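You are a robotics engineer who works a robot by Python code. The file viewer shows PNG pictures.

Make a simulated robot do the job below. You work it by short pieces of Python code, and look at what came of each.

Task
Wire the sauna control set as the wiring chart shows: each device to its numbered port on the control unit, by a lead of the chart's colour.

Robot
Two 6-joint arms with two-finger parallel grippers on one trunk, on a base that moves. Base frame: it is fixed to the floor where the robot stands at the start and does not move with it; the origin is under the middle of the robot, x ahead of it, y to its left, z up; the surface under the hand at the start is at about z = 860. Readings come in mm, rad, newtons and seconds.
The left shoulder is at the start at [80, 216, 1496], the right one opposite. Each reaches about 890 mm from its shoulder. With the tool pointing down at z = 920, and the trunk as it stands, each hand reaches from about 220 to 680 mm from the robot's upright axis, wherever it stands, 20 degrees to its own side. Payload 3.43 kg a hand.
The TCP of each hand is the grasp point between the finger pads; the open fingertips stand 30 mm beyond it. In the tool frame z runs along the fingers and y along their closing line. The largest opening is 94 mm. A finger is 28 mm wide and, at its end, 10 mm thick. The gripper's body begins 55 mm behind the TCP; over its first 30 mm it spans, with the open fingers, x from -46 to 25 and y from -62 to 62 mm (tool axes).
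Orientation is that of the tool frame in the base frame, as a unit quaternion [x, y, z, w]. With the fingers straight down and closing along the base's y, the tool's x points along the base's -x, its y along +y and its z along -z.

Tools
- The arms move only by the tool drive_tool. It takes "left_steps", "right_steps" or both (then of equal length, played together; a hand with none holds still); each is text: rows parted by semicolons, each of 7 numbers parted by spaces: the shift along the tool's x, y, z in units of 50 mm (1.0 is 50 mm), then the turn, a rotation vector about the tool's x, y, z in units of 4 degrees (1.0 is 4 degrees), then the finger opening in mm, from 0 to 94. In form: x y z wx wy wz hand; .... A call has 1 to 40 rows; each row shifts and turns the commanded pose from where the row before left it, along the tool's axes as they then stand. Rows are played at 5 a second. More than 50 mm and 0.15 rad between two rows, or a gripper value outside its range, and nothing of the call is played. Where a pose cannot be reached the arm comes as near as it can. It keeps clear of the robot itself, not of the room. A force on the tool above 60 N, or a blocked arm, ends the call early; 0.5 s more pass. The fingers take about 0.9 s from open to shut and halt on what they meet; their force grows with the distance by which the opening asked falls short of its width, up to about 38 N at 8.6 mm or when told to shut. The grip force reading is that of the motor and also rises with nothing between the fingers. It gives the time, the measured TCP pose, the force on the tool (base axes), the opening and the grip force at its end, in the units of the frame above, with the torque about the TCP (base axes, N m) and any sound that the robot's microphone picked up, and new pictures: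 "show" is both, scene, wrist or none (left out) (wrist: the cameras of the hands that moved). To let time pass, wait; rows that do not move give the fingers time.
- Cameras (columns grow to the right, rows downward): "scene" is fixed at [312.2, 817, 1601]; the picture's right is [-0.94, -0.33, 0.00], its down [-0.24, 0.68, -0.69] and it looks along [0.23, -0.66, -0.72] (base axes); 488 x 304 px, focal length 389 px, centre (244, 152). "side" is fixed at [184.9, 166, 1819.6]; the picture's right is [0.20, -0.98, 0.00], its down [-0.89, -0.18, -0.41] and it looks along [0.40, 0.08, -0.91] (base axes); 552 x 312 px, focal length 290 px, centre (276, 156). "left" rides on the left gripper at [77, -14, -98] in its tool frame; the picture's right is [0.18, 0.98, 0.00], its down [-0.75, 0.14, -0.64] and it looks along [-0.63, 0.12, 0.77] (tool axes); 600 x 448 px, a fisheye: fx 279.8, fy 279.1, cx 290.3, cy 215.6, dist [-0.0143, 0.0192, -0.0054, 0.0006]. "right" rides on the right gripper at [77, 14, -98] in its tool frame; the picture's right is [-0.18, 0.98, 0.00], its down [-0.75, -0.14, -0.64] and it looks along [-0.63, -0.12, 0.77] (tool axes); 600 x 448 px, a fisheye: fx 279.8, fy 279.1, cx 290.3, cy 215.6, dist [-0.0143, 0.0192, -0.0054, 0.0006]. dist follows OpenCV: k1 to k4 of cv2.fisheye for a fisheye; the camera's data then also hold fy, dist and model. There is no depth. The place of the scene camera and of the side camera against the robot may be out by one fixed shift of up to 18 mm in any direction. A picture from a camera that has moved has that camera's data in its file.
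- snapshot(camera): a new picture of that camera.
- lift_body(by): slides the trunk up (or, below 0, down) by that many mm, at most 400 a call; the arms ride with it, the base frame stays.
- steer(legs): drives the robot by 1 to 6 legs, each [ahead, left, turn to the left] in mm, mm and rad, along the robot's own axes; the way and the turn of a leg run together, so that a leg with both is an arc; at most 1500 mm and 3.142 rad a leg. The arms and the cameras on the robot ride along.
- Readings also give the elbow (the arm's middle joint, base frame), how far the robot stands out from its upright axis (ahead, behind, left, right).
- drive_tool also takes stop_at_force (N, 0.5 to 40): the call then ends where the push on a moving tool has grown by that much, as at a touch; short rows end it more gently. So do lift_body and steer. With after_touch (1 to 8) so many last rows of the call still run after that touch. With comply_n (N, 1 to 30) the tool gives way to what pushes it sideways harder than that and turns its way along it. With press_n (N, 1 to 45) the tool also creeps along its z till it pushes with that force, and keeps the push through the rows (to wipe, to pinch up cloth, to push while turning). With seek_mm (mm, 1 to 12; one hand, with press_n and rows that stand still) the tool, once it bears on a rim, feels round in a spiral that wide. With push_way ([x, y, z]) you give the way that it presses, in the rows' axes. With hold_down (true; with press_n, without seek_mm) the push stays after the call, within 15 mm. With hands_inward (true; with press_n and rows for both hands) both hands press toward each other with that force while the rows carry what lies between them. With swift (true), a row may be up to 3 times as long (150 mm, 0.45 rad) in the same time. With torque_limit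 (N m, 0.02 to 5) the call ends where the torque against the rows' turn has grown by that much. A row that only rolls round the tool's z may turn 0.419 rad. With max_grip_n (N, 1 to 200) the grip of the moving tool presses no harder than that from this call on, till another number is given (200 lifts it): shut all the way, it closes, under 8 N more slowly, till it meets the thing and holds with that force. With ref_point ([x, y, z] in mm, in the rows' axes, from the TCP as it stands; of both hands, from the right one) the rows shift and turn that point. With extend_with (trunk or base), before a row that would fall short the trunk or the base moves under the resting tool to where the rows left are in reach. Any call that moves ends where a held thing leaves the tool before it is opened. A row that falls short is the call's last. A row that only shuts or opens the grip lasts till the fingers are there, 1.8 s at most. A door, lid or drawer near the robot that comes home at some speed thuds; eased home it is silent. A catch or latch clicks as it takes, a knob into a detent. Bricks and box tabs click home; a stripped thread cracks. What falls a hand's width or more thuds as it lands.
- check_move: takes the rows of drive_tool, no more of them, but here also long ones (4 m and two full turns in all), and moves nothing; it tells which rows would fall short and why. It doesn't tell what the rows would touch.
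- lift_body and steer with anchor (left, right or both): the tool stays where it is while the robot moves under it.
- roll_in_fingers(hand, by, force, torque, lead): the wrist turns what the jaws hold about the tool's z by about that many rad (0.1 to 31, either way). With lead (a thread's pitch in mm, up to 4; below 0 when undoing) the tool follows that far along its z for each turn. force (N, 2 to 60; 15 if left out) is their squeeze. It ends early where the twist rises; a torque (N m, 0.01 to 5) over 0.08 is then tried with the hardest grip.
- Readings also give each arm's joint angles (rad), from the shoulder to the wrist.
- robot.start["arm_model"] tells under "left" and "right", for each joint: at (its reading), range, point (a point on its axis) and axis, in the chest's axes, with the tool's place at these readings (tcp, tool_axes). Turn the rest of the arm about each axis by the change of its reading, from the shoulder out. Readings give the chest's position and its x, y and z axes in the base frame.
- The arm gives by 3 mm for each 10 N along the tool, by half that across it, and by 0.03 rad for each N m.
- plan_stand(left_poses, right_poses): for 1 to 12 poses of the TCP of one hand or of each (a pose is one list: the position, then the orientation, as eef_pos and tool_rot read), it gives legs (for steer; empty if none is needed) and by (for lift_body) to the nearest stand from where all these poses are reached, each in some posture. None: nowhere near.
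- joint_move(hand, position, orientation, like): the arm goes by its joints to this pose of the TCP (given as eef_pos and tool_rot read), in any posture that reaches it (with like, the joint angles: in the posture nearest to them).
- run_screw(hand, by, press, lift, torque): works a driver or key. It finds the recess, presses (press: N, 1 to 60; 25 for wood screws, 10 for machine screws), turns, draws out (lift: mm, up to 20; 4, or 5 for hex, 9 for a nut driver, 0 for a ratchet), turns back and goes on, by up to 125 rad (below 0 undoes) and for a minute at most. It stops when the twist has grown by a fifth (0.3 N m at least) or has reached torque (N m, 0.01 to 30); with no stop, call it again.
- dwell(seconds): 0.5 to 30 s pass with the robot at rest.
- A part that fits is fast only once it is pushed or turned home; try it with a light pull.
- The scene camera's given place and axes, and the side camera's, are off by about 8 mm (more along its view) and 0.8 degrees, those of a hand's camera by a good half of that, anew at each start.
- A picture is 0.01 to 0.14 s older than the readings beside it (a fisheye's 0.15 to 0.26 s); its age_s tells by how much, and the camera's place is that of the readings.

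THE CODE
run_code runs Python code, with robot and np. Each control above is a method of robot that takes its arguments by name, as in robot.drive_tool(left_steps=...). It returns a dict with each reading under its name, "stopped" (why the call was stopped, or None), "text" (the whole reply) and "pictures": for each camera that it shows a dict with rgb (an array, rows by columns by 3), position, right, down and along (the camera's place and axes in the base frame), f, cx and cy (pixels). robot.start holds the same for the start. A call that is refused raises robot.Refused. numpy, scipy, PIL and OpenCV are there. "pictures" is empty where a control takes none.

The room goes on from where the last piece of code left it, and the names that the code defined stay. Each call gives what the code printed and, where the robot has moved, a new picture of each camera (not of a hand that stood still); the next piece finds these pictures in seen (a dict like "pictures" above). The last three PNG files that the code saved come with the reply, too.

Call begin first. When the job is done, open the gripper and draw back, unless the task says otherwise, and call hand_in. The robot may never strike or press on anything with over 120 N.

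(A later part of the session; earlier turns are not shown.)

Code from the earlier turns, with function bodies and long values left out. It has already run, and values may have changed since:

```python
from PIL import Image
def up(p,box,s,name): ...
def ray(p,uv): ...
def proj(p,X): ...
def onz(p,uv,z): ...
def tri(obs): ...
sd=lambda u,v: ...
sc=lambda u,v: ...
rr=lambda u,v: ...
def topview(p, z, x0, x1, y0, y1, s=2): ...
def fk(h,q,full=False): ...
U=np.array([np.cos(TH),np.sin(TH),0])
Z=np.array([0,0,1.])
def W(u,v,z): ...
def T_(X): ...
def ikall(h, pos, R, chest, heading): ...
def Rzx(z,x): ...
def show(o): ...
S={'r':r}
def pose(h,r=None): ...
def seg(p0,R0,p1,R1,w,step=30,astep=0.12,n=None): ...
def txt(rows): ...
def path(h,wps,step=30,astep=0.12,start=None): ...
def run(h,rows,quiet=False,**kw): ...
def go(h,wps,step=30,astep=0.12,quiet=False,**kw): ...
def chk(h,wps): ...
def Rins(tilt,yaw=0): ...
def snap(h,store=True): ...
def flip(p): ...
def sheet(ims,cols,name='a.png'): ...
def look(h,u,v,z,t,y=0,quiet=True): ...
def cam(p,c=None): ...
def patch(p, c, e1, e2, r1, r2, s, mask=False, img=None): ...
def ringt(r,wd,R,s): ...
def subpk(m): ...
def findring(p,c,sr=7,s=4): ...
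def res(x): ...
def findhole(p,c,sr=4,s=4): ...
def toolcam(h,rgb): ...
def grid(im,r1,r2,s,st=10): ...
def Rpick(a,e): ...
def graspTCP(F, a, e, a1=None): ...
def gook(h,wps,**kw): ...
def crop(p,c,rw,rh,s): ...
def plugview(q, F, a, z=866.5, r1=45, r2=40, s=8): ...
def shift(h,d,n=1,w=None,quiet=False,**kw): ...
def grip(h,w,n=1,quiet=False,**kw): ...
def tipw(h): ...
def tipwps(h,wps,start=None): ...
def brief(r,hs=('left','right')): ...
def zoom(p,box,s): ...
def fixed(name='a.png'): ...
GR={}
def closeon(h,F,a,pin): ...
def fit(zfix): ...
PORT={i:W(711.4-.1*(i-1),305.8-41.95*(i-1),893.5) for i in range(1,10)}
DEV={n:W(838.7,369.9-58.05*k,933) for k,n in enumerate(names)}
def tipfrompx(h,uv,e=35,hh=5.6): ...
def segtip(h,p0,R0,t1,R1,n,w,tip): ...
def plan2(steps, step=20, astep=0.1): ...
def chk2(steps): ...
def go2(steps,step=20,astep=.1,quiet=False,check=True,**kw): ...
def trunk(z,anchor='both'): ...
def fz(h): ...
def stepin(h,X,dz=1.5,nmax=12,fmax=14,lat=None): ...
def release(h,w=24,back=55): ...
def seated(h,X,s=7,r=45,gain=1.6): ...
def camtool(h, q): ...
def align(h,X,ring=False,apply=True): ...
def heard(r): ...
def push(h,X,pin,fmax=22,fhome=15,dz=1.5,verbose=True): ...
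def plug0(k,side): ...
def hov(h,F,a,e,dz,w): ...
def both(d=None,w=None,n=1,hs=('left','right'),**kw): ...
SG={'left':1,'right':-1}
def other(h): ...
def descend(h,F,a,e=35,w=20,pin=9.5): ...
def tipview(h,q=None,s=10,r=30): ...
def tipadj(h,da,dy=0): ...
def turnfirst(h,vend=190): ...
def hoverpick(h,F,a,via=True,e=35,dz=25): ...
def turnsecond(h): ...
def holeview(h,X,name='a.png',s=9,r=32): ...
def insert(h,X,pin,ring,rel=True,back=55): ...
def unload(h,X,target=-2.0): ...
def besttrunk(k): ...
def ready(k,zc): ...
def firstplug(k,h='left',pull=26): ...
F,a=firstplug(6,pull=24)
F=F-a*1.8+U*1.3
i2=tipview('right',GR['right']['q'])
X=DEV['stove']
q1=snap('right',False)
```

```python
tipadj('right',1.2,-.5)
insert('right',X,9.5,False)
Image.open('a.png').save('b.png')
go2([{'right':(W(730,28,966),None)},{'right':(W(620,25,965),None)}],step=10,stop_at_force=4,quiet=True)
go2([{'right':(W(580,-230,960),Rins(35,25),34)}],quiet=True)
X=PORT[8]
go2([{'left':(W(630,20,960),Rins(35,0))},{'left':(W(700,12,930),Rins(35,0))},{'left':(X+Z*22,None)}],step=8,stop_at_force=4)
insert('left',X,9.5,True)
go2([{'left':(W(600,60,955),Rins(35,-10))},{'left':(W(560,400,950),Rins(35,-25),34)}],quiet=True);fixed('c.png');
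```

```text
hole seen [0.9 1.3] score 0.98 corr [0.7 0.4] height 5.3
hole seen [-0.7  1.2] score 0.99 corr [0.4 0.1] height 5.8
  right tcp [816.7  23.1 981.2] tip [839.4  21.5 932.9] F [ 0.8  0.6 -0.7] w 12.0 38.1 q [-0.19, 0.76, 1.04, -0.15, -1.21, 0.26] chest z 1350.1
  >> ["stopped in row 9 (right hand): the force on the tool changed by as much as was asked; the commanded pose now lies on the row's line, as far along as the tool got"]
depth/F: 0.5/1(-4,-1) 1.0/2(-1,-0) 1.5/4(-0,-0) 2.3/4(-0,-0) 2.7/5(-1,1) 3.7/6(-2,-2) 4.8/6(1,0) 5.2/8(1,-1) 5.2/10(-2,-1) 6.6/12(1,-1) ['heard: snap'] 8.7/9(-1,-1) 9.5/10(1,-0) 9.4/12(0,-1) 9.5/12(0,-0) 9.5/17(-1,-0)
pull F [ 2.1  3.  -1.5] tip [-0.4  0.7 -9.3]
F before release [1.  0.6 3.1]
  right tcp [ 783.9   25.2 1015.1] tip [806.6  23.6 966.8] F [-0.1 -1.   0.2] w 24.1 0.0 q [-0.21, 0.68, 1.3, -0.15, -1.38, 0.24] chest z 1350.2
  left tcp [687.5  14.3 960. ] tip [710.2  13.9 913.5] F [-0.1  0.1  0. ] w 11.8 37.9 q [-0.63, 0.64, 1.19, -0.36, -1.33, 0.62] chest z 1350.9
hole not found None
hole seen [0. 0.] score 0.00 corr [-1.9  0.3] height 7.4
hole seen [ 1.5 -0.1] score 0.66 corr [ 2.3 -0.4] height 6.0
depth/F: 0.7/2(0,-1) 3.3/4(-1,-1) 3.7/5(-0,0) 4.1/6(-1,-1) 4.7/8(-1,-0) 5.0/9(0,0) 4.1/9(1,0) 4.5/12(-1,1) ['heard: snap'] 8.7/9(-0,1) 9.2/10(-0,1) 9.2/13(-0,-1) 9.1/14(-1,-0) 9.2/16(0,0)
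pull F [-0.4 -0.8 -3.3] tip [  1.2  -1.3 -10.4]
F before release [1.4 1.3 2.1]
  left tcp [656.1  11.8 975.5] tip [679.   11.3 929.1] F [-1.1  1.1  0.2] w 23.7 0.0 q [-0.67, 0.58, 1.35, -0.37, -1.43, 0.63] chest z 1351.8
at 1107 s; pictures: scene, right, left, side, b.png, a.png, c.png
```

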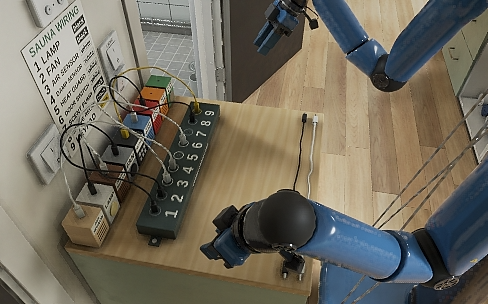

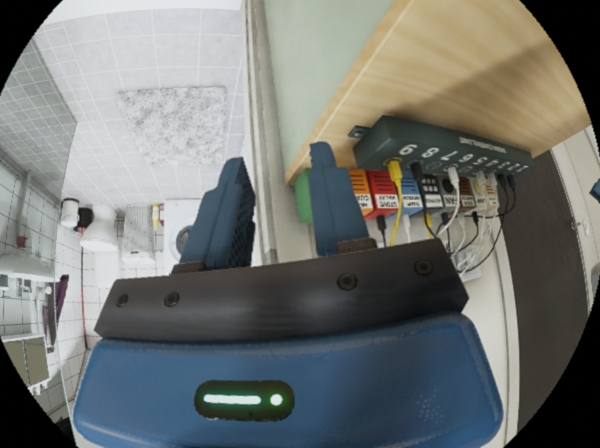

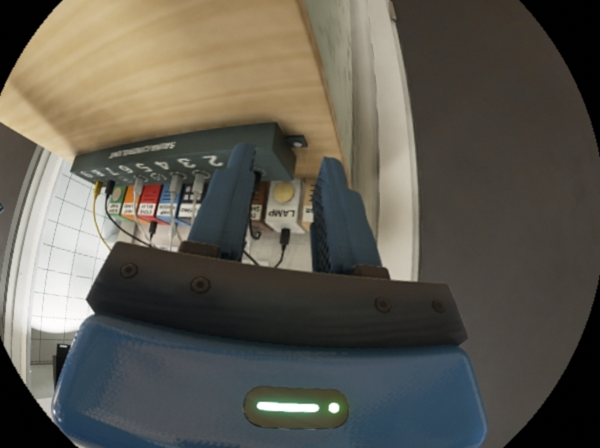

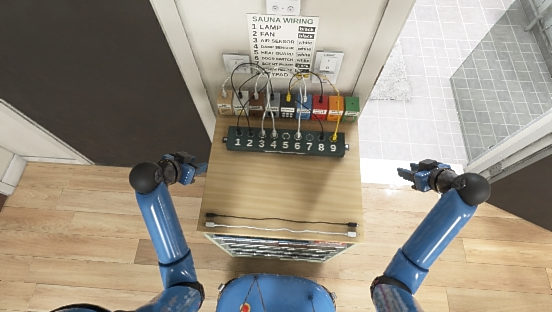

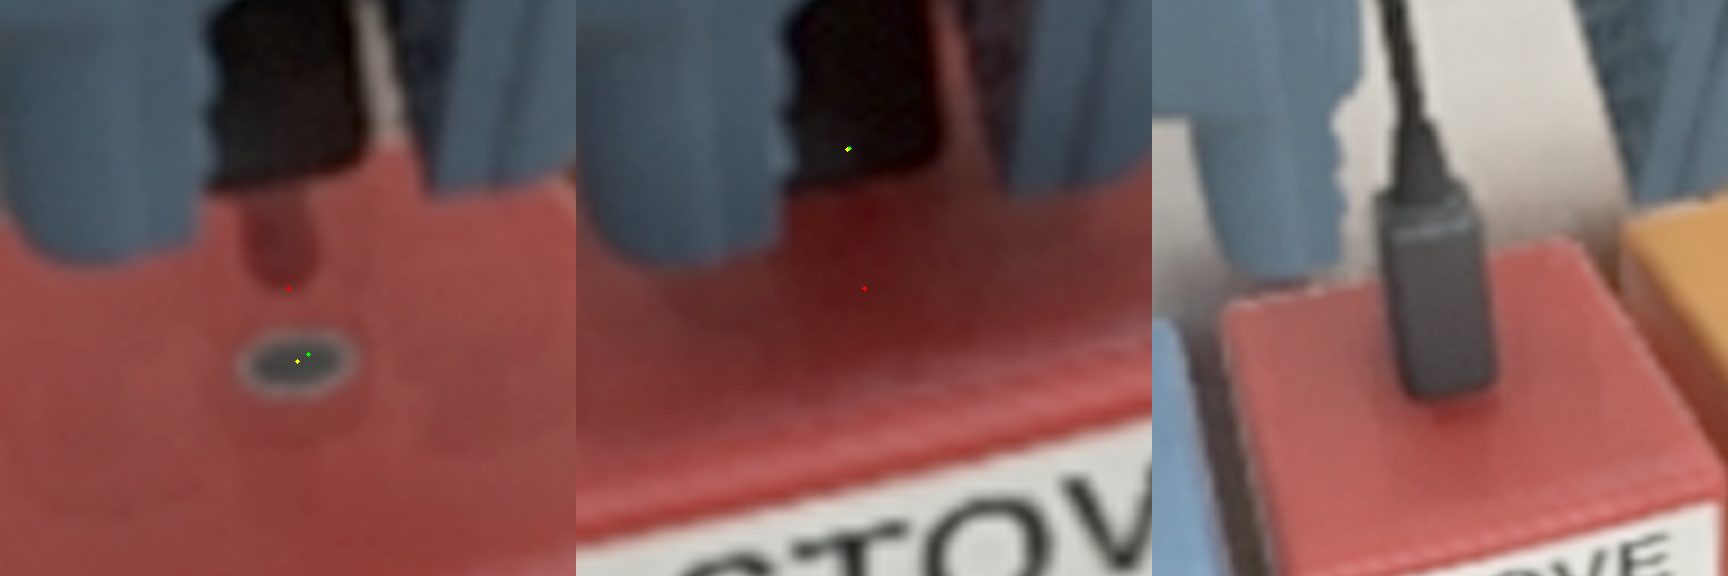

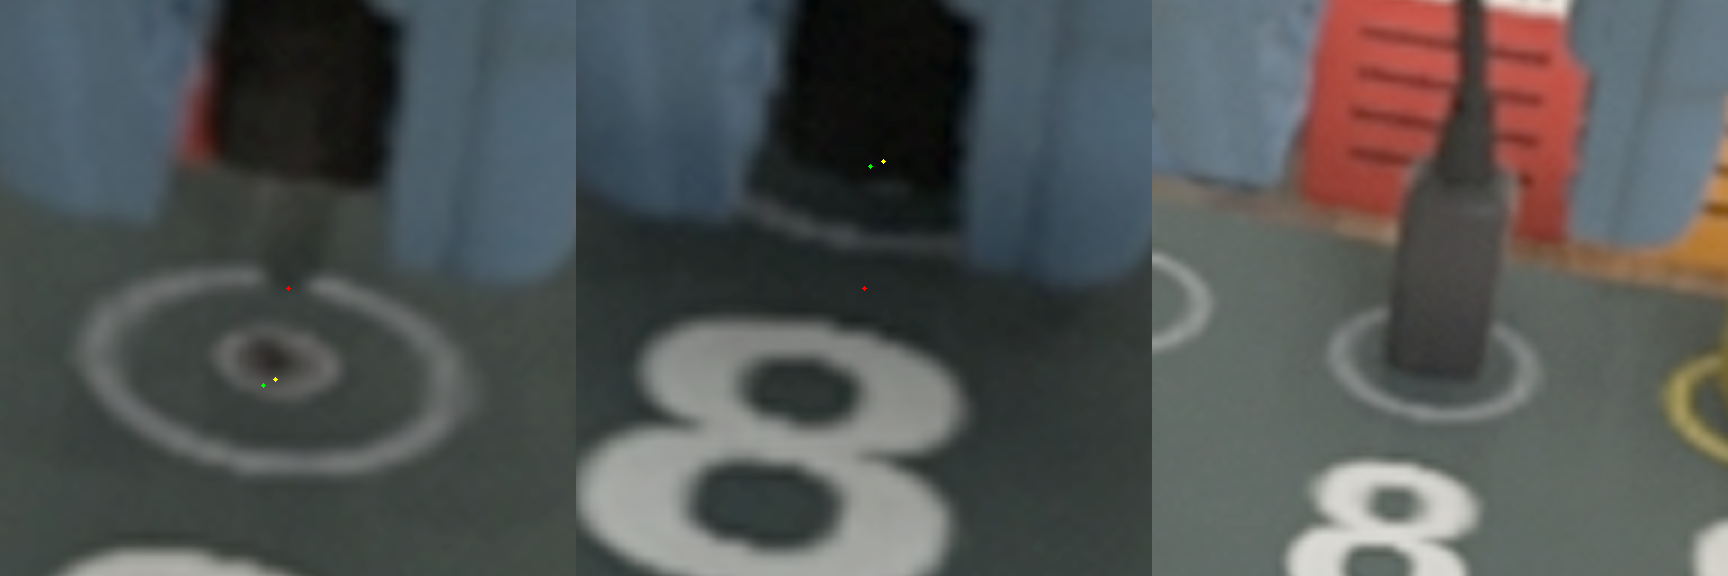

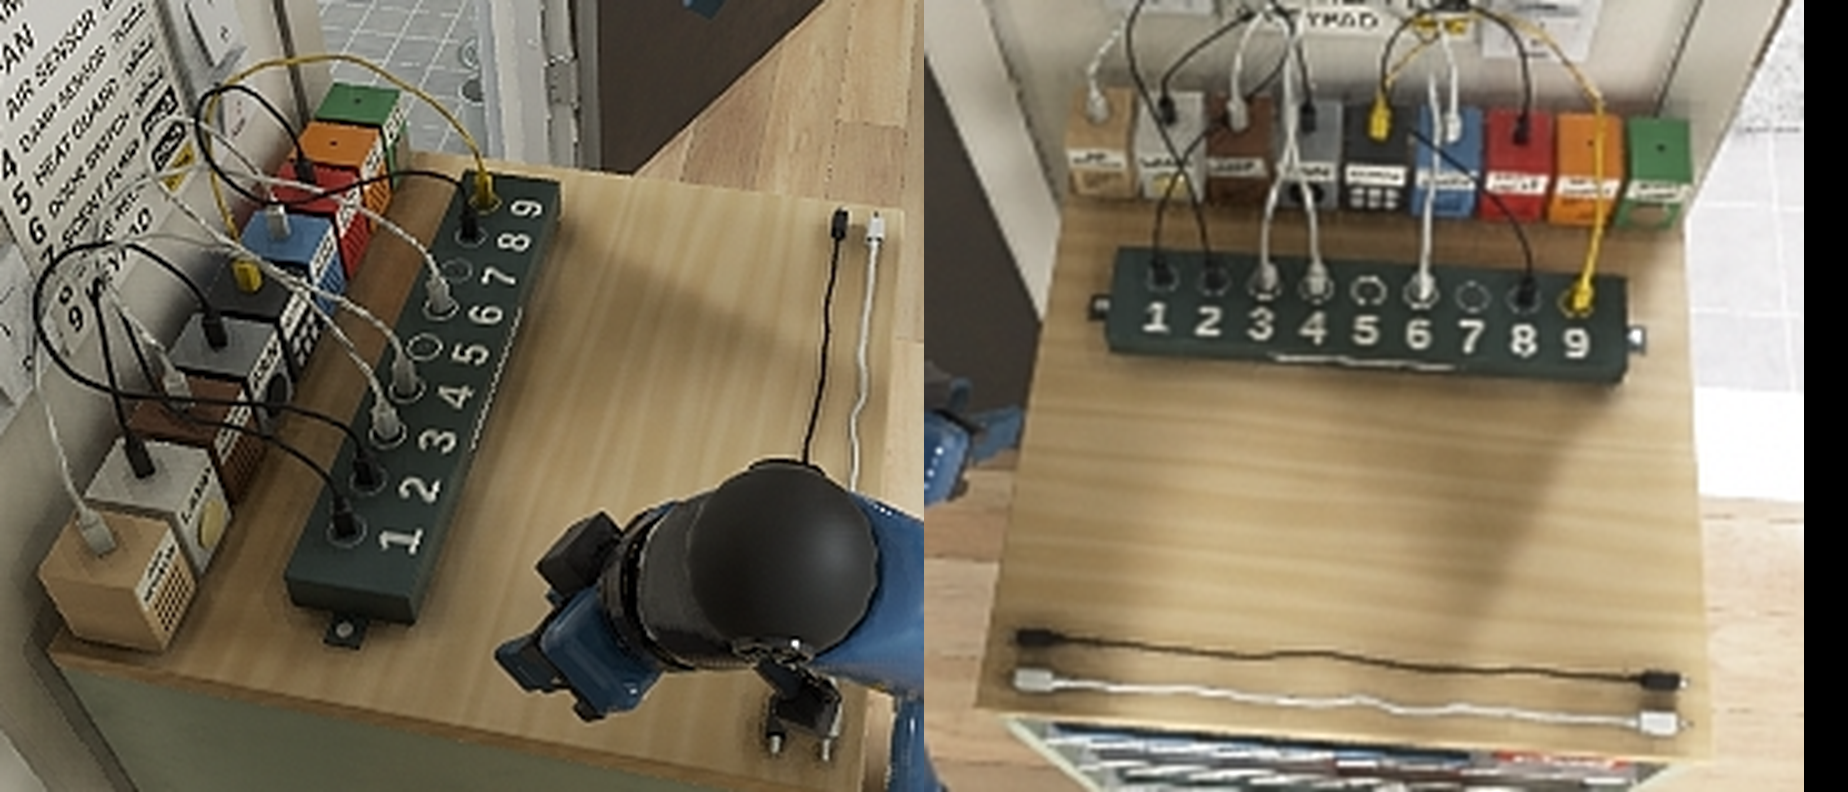

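```python
ready(7,1500)
def movelead(k,du):
    FF={h:plug0(k,h) for h in SG};FF={h:(FF[h][0]+FF[h][1]*1.5+U*.8,FF[h][1]) for h in FF}
    go2([{h:hov(h,*FF[h],80,45,20) for h in FF},{h:hov(h,*FF[h],80,22,20) for h in FF}],quiet=True)
    go2([{h:hov(h,*FF[h],80,2,20) for h in FF}],step=4,stop_at_force=4,quiet=True)
    both(w=0,n=2);brief(S['r'])
    if max(abs(S['r'][h+'_width']-11.8) for h in SG)>1.2: raise RuntimeError('width')
    both(Z*4,n=1);both(U*du,n=12,stop_at_force=5);both(-Z*4,n=3,stop_at_force=4)
    both(w=20,n=2);both(Z*40,n=4);both(w=36,n=2);S['r']=robot.dwell(seconds=.6)
    FF={h:(FF[h][0]+U*du,FF[h][1]) for h in FF}
    return FF,[plugview(snap(h,False),*FF[h],867,40,25,8) for h in FF]
F7,v7=movelead(7,4*30.1)
F8,v8=movelead(8,3*30.1)
sheet(v7+v8,2)
```

```text
left tcp [501.2 416.8 991.9]  F [ 0.1 -0.2 -0.3] w 33.4 0.1 q [0.4, -0.14, 1.91, 0.45, -1.35, -0.84] chest z 1499.3
  right tcp [ 500.3 -140.3  994. ]  F [-0.6 -0.   0.1] w 33.8 0.0 q [0.36, -0.16, 1.92, 0.44, -1.34, -0.81] chest z 1499.3
  left tcp [420.7 360.8 893.2]  F [0.2 1.1 0.6] w 11.9 38.1 q [-0.08, -0.13, 1.7, -0.18, -1.57, -1.49] chest z 1499.5
  right tcp [420.  -83.2 895.6]  F [-0.3  0.1  1.6] w 11.8 38.1 q [-0.11, -0.13, 1.7, -0.17, -1.59, -1.47] chest z 1499.5
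  left tcp [391.4 355.9 891.7]  F [1.2 1.2 0.6] w 12.1 38.1 q [-0.1, -0.21, 1.76, -0.17, -1.57, -1.47] chest z 1499.5
  right tcp [389.5 -78.9 892.1]  F [ 0.3 -0.1  0.5] w 12.0 37.9 q [-0.14, -0.21, 1.76, -0.18, -1.58, -1.43] chest z 1499.5
at 1143 s; pictures: scene, right, left, side, a.png
```

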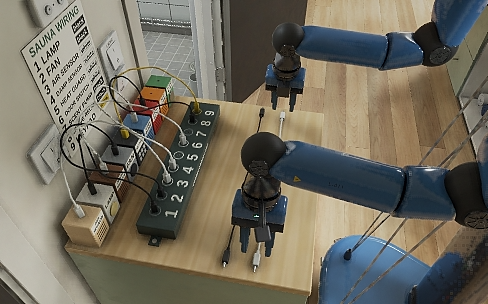

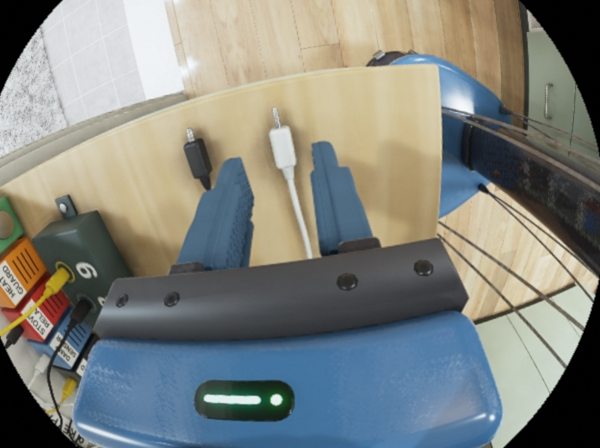

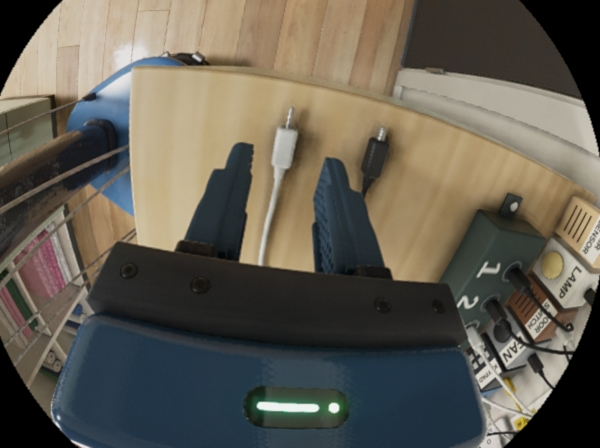

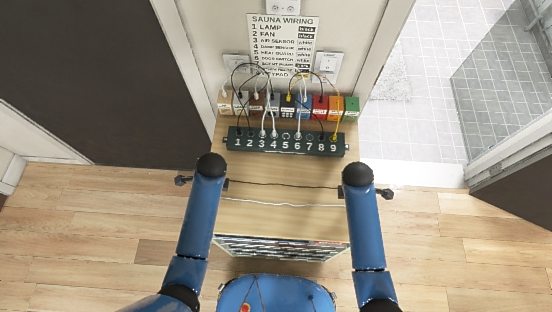

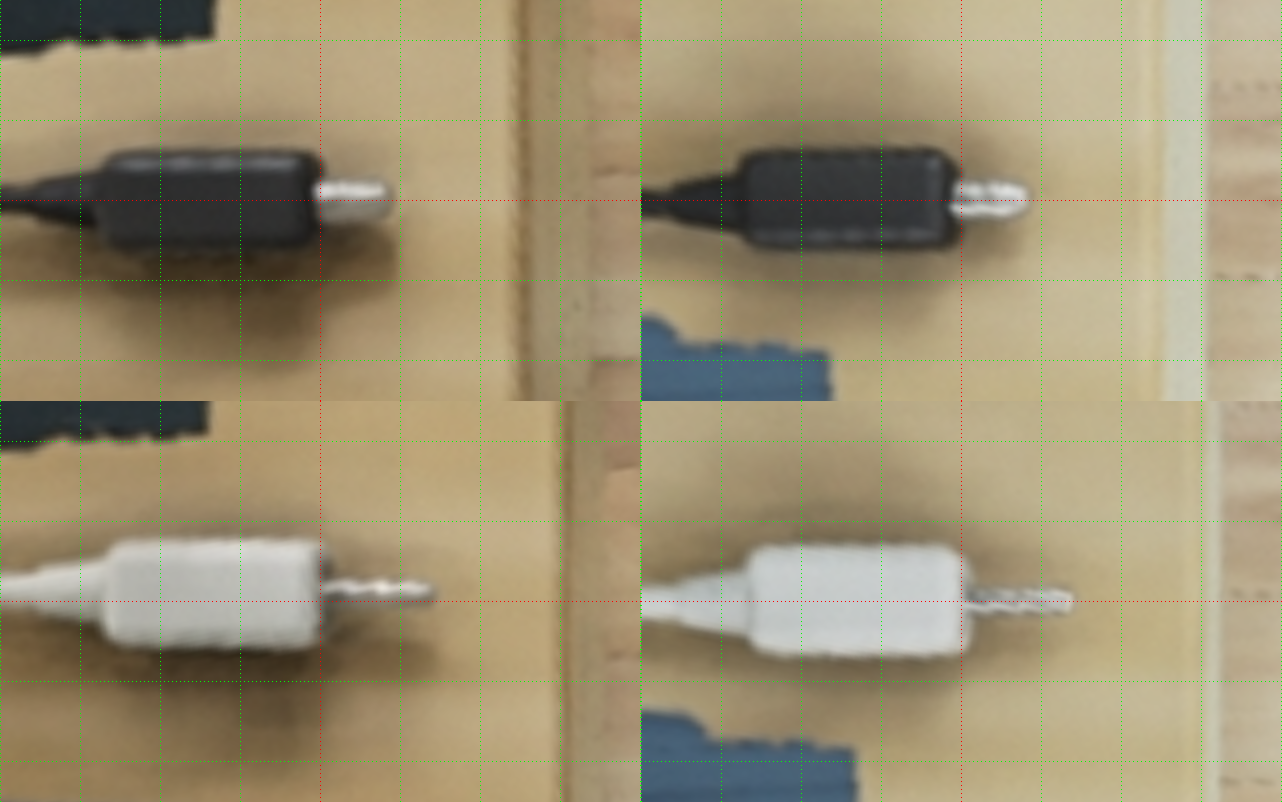

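```python
ready(5,1495)
F,a=firstplug(5,pull=33)
```

```text
left tcp [478.5 340.3 915.4]  F [ 1.  -0.1  0.1] w 34.1 0.0 q [-0.45, 0.19, 1.11, -0.85, -1.77, -1.09] chest z 1499.4
corner z 861.4 True
width 11.9 TIP [ 9.8 -0.4 53.6]
  left tcp [452.3 342.7 968.3] tip [468.4 326.9 918.7] F [-0.3 -0.2  0.6] w 11.9 37.6 q [0.3, -0.26, 1.94, 0.53, -1.38, -1.1] chest z 1499.2
  right tcp [480.1 -31.  914.1]  F [0.5 0.4 0.5] w 33.9 0.0 q [-0.55, 0.27, 1.01, -0.8, -1.81, -1.0] chest z 1499.4
at 1169 s; pictures: scene, right, left, side, a.png
```

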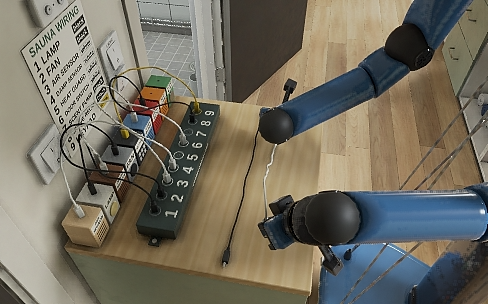

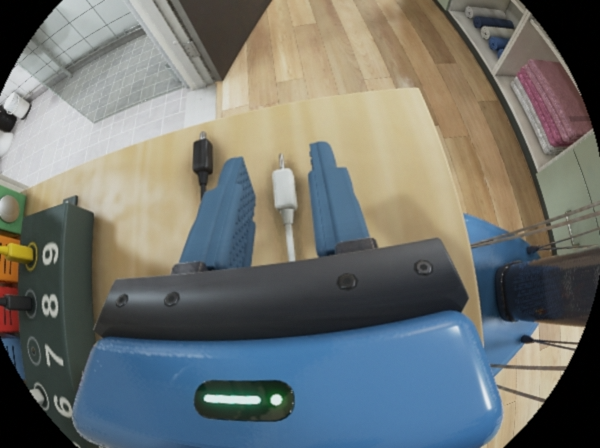

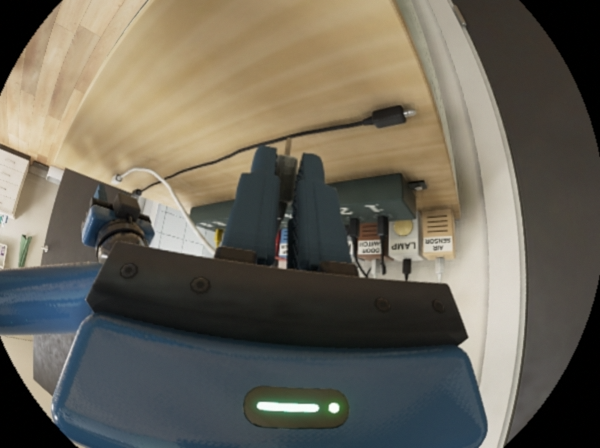

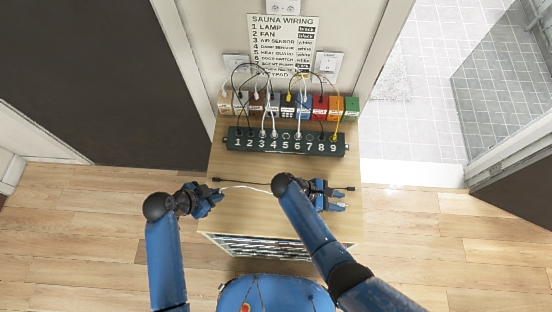

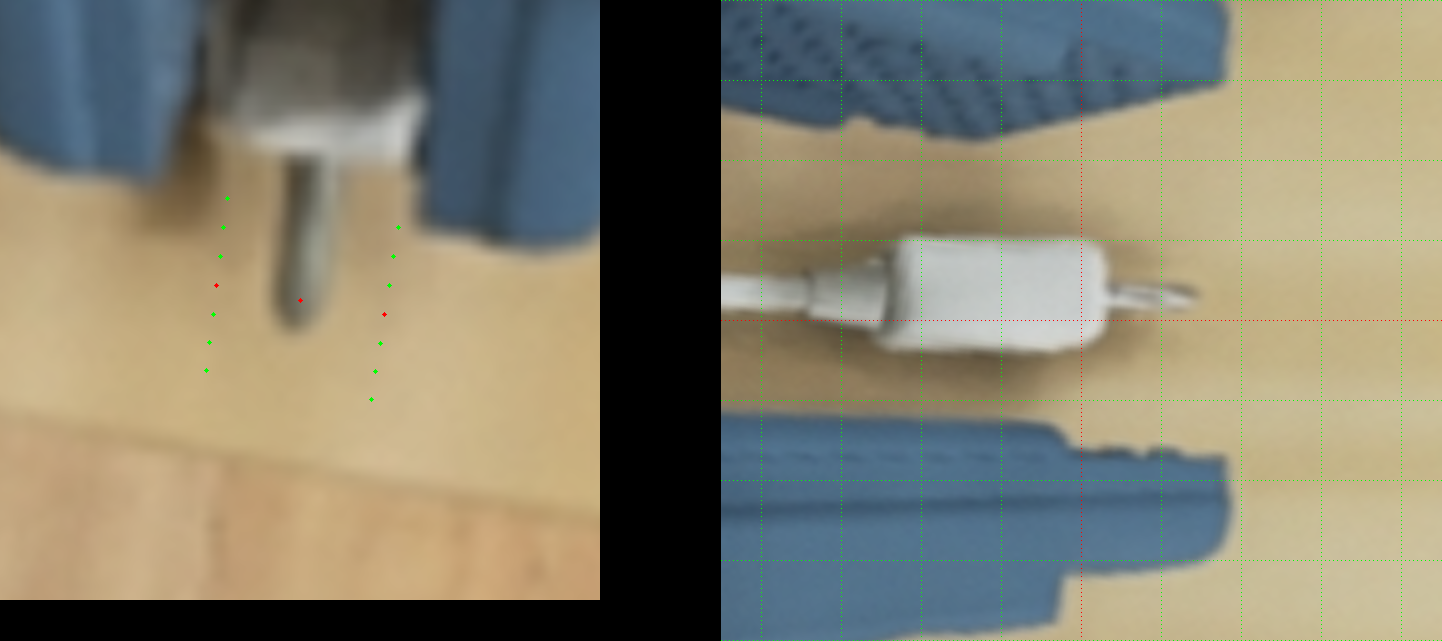

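```python
tipadj('left',2.1,.1)
F=F+a*.8+U*3.2
descend('right',F,a,pin=14);i2=tipview('right',GR['right']['q'])
turnsecond('right')
go2([{'left':(W(590,170,985),Rins(35,-15)),'right':(W(610,-130,965),Rins(35,40))}],quiet=True)
trunk(1360)
X=DEV['heat']
print(chk2([{'left':(W(620,130,1010),None),'right':(W(760,-125,962),None)},{'right':(X+Z*20,None)},{'right':(X-Z*22,None)}]))
go2([{'left':(W(620,130,1010),None),'right':(W(760,-125,962),None)}],step=8,stop_at_force=4,quiet=True)
go2([{'left':(W(640,150,1005),None),'right':(X+Z*18,None)}],step=6,stop_at_force=4)
S['r']=robot.dwell(seconds=.6);q1=snap('right',False)
sheet([i2,flip(q1)],2,'b.png');fixed();
```

```text
corner z 860.7 True
width 11.7 TIP [10.4  0.2 54.3]
  left tcp [ 568.5  178.4 1037.7] tip [590.3 172.1 986.1] F [-0.9  0.1 -0.7] w 11.9 38.2 q [-0.39, 0.21, 2.12, -0.07, -1.72, 0.09] chest z 1360.1
  right tcp [ 594.7 -143.4 1018.5] tip [ 612.  -128.7  968.1] F [ 0.5 -0.3 -0.3] w 11.7 37.9 q [0.34, 0.28, 1.94, 0.54, -1.83, -0.79] chest z 1360.1
every row is in reach
  left tcp [ 620.4  155.2 1057.6] tip [ 642.1  148.8 1006. ] F [ 0.1 -0.7  0.4] w 11.9 38.1 q [-0.39, 0.37, 1.95, -0.07, -1.72, 0.09] chest z 1360.2
  right tcp [ 821.6  -50.3 1002.4] tip [838.8 -35.6 951.9] F [ 0.4  0.7 -0.2] w 11.7 38.0 q [0.07, 0.86, 0.88, 0.43, -1.3, -0.79] chest z 1360.2
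at 1198 s; pictures: scene, right, left, side, b.png, a.png
```

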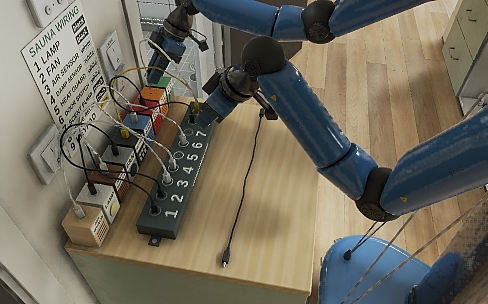

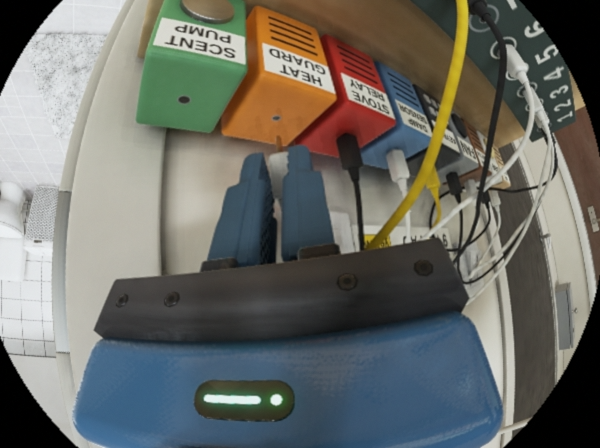

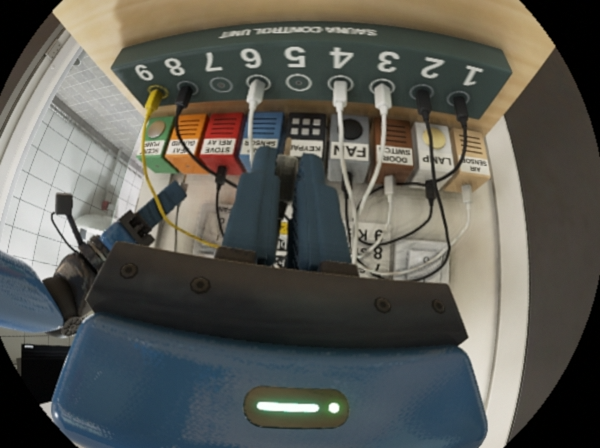

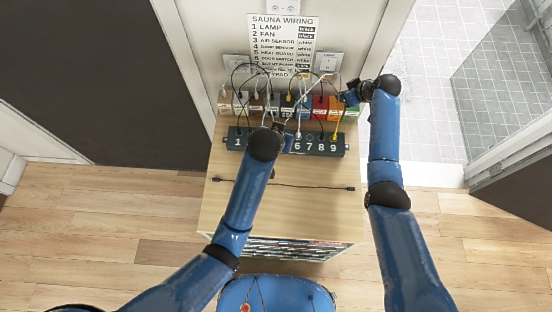

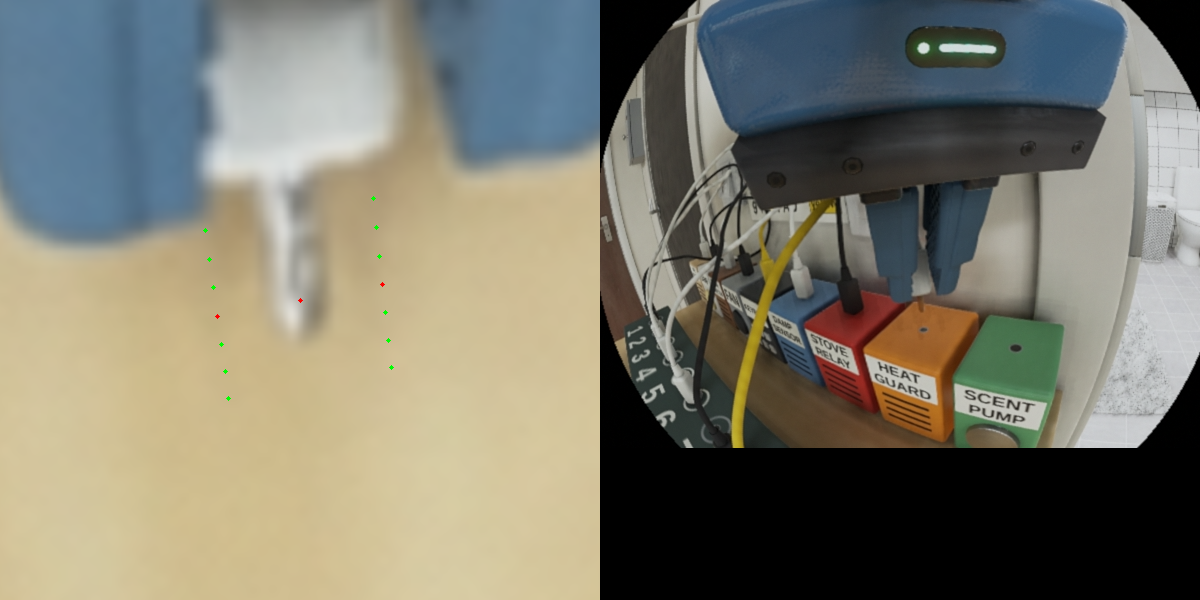

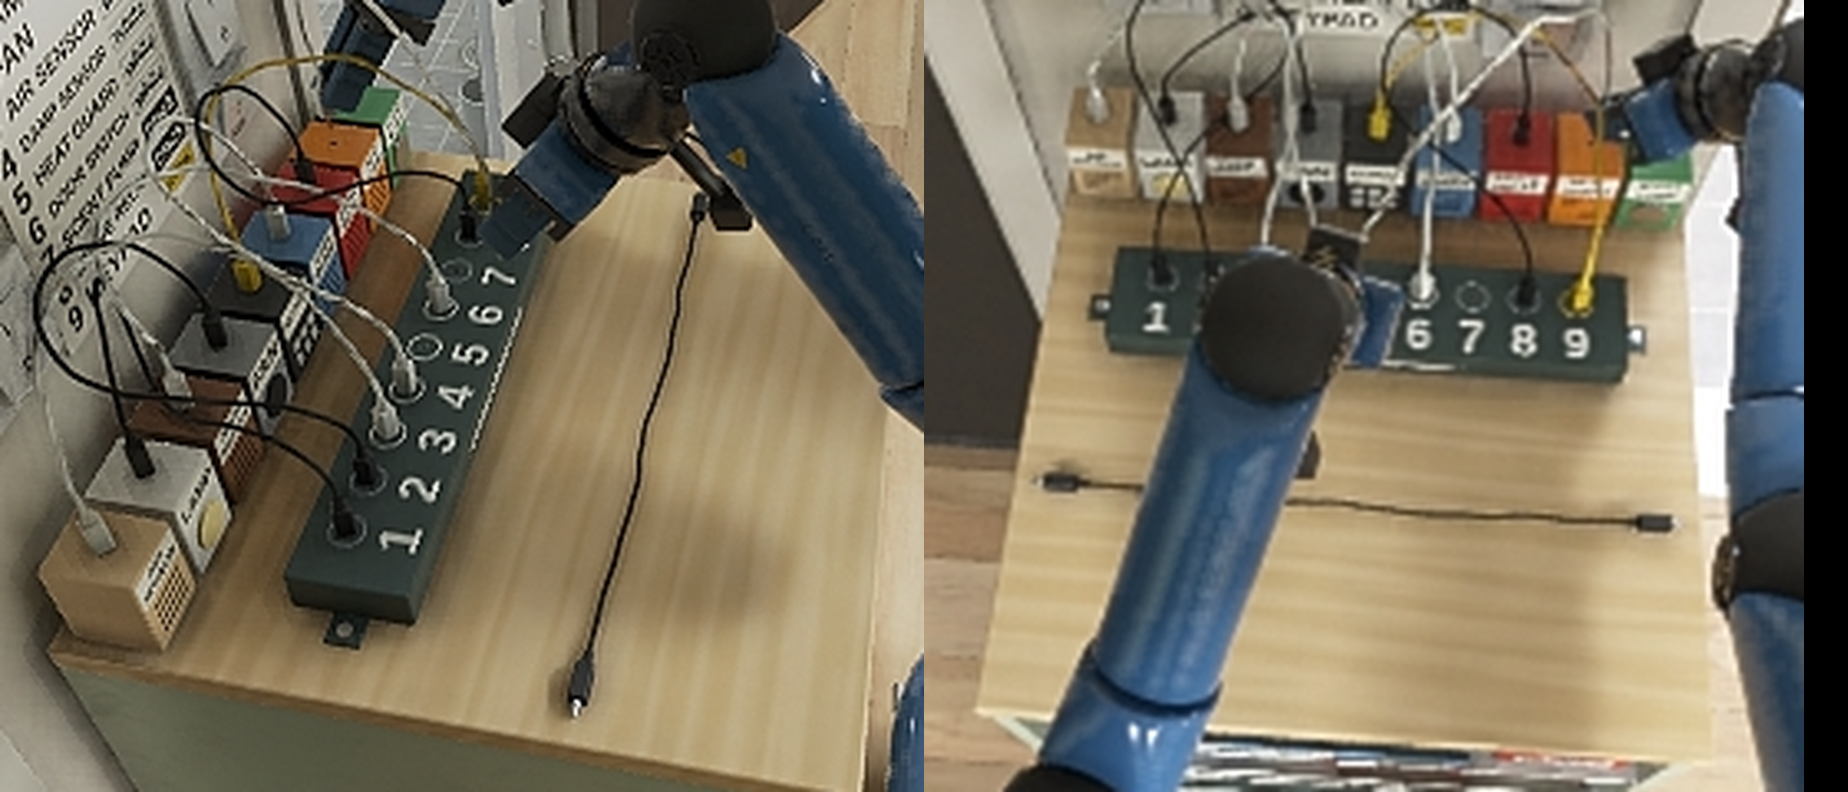

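```python
tipadj('right',2.8,.1)
insert('right',X,14,False)
Image.open('a.png').save('b.png')
go2([{'right':(W(760,-125,968),None)},{'right':(W(620,-140,965),Rins(35,25),34)}],step=10,stop_at_force=4,quiet=True)
X=PORT[5]
go2([{'left':(W(660,138,960),Rins(35,0))},{'left':(W(700,138,930),Rins(35,0))},{'left':(X+Z*22,None)}],step=8,stop_at_force=4)
insert('left',X,14,True)
go2([{'left':(W(600,170,955),Rins(35,-10))},{'left':(W(560,400,950),Rins(35,-25),34)}],quiet=True);fixed('c.png');
```

```text
hole seen [0.9 0.6] score 0.99 corr [-0.   0.4] height 3.9
hole seen [0.9 0.4] score 0.99 corr [-0.1  0.4] height 4.1
depth/F: 3.6/0(2,0) 4.1/4(0,0) 5.3/4(0,-0) 7.7/3(3,0) 8.2/6(1,0) 7.8/5(-0,0) 8.2/7(0,0) 9.8/8(0,0) 10.3/10(-1,-0) 9.0/12(-0,-0) ['heard: snap'] 14.5/9(0,0) 14.5/10(-1,-0) 14.6/12(-1,0) 14.6/15(-2,-0) 14.6/18(-2,-1)
pull F [ 0.2 -0.3 -3.6] tip [ -1.4   1.6 -14.6]
F before release [-2.2  0.8  2.4]
  right tcp [ 796.3  -72.2 1016. ] tip [813.7 -57.3 962.8] F [-0.8  0.1  0.9] w 23.8 0.0 q [0.11, 0.77, 1.09, 0.43, -1.43, -0.77] chest z 1362.0
  left tcp [689.5 139.  968. ] tip [712.2 138.6 916.4] F [-0.2  0.6  0. ] w 11.9 37.9 q [-0.43, 0.46, 1.5, -0.24, -1.39, 0.41] chest z 1362.0
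hole seen [2.  0.7] score 0.78 corr [ 0.3 -0. ] height 5.9
hole seen [1.9 0.7] score 0.78 corr [-0. -0.] height 5.6
  left tcp [687.8 138.6 944. ] tip [710.5 138.1 892.4] F [ 0.7 -0.   1.6] w 11.9 37.6 q [-0.43, 0.44, 1.45, -0.25, -1.32, 0.43] chest z 1362.0
  >> ["stopped in row 10 (left hand): the force on the tool changed by as much as was asked; the commanded pose now lies on the row's line, as far along as the tool got"]
depth/F: 1.2/1(0,-2) 1.1/3(1,0) 2.8/2(3,1) 3.7/2(2,1) 4.3/4(1,0) 5.7/3(2,1) 8.7/3(0,1) 7.4/6(1,0) 7.8/8(-0,1) 8.9/9(1,-1) 9.4/10(0,2) ['heard: snap'] 11.8/10(0,-0) 13.5/9(1,1) 13.5/11(1,-0) 13.5/13(1,-1) 13.6/16(-0,0)
pull F [-0.4  0.9 -1.1] tip [  0.8   0.9 -13.9]
F before release [-0.9 -1.5  3.5]
  left tcp [657.1 138.8 975.5] tip [680.1 138.3 924. ] F [ 0.4 -0.1 -0.2] w 23.9 0.0 q [-0.46, 0.38, 1.63, -0.26, -1.46, 0.43] chest z 1360.3
at 1283 s; pictures: scene, right, left, side, b.png, a.png, c.png
```

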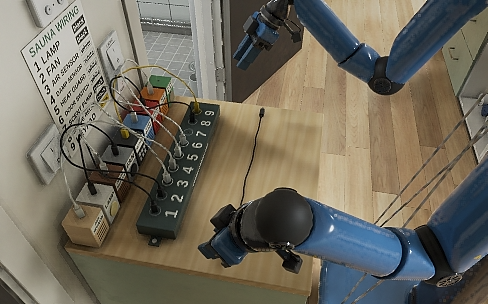

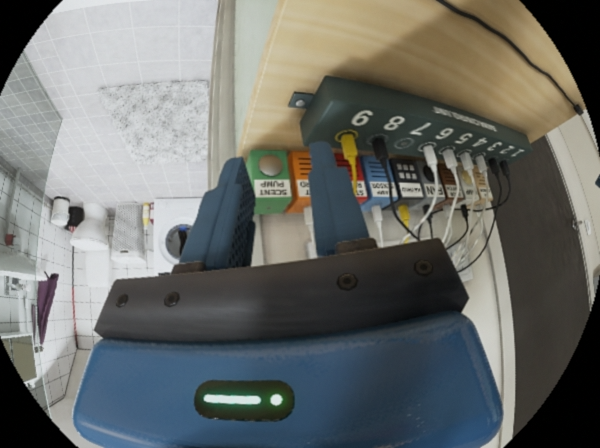

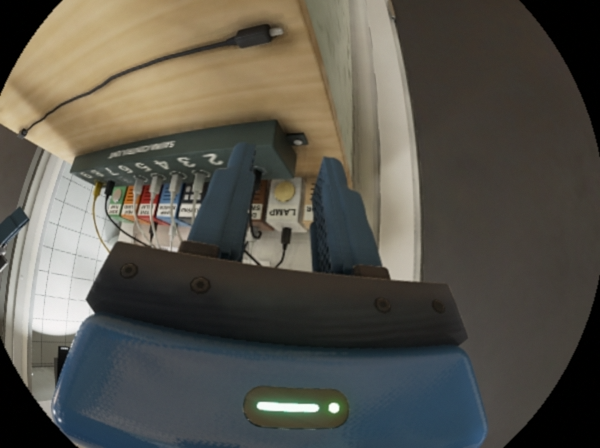

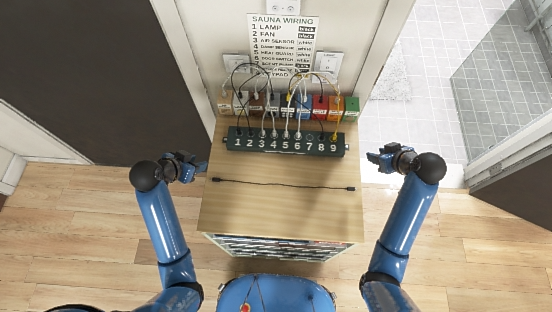

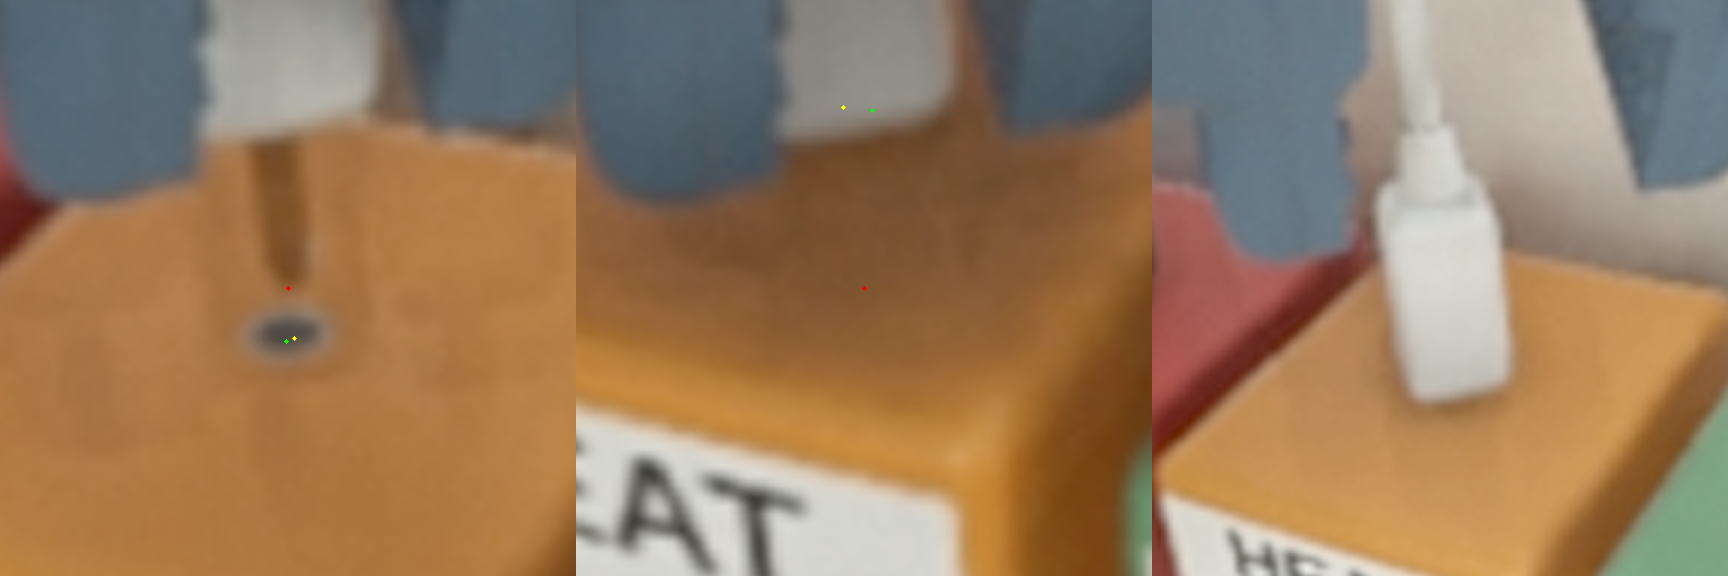

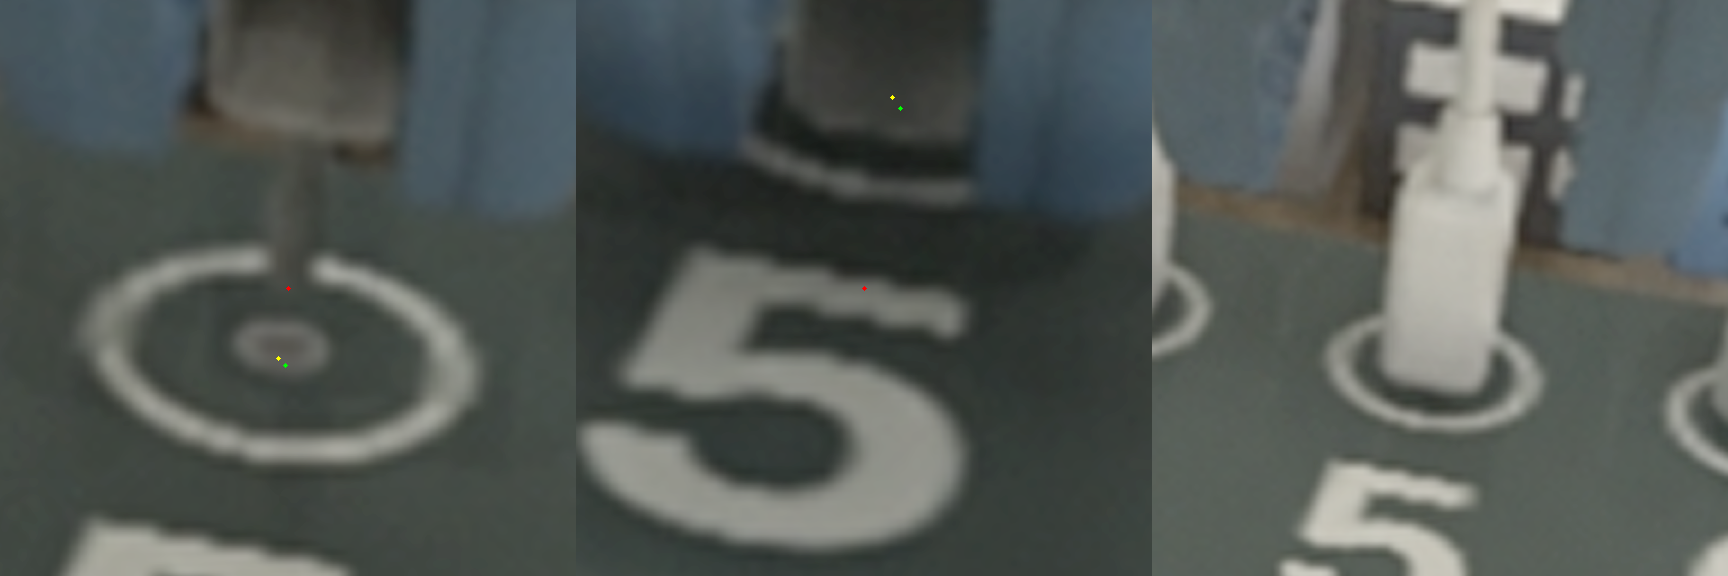

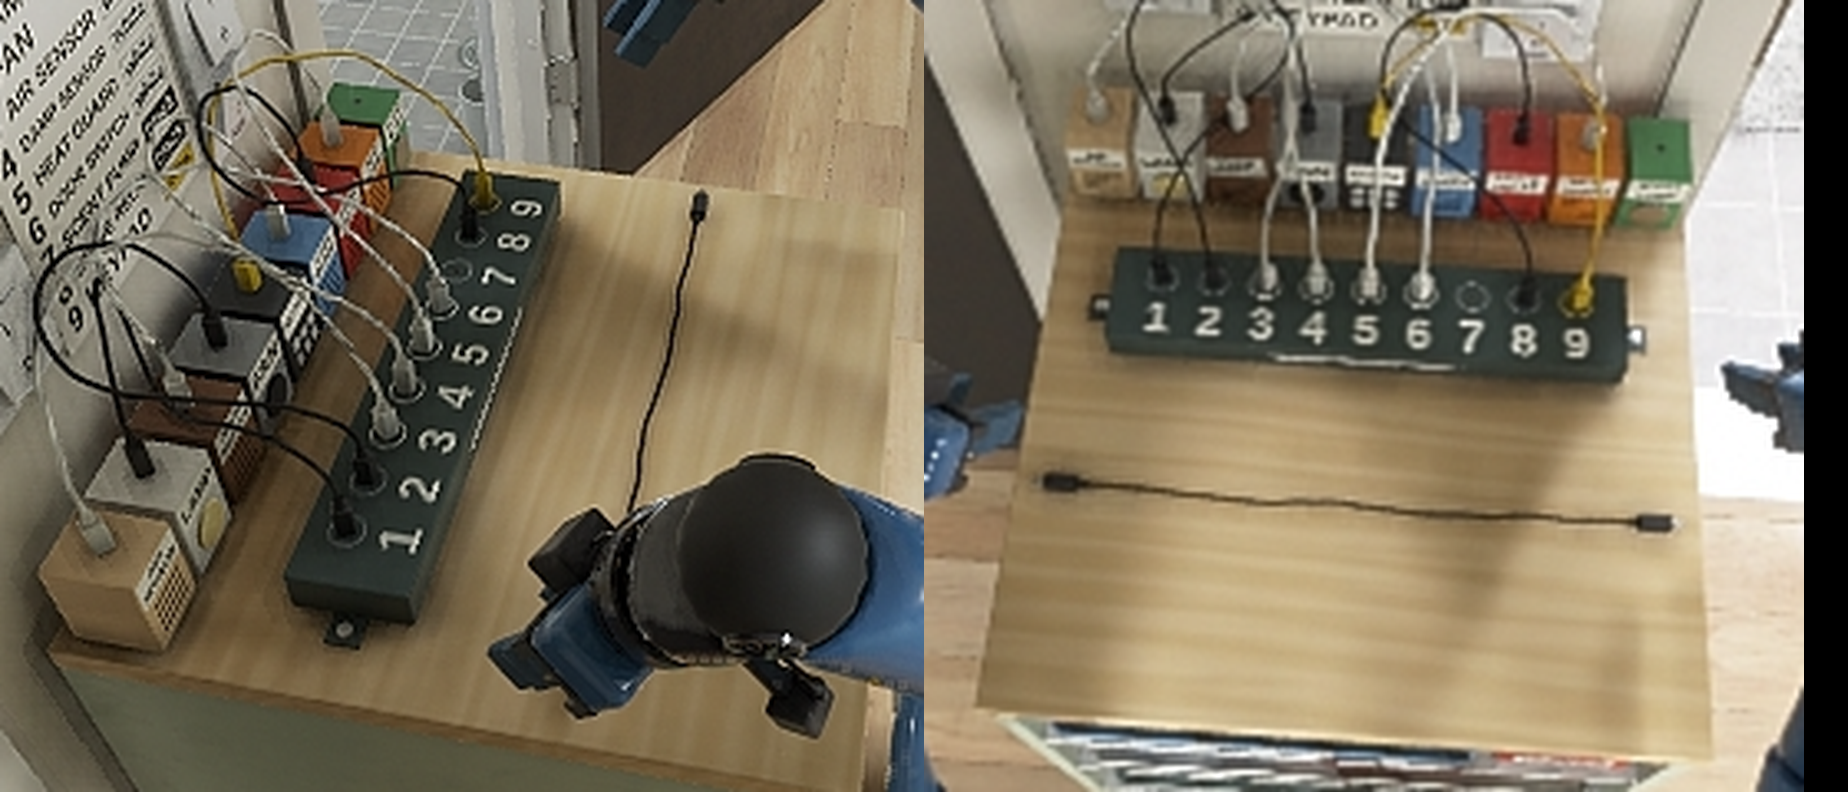

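```python
ready(3,1460)
F,a=firstplug(3,pull=24)
```

```text
left tcp [538.3 414.2 993.9]  F [ 0.1 -0.3 -0.9] w 34.0 0.2 q [0.36, -0.04, 1.93, 0.42, -1.45, -0.74] chest z 1460.5
  right tcp [ 536.9 -141.4  992.5]  F [-0.5 -0.  -0.4] w 33.8 0.0 q [0.33, -0.04, 1.93, 0.41, -1.44, -0.73] chest z 1460.5
  left tcp [539.8 348.3 913.8]  F [ 0.1 -0.3 -0.3] w 34.0 0.2 q [-0.38, 0.33, 1.05, -0.88, -1.76, -1.19] chest z 1460.5
corner z 860.6 True
width 11.8 TIP [ 6.7 -0.4 49.1]
  left tcp [514.6 341.8 964.9] tip [530.5 325.7 920.8] F [-0.2  0.5 -0.2] w 11.8 37.6 q [0.24, -0.08, 1.89, 0.51, -1.47, -0.98] chest z 1460.5
  right tcp [539.2 -44.1 913.4]  F [0.2 0.6 0.2] w 33.8 0.1 q [-0.45, 0.39, 0.96, -0.86, -1.79, -1.12] chest z 1460.5
at 1310 s; pictures: scene, right, left, side, a.png
```

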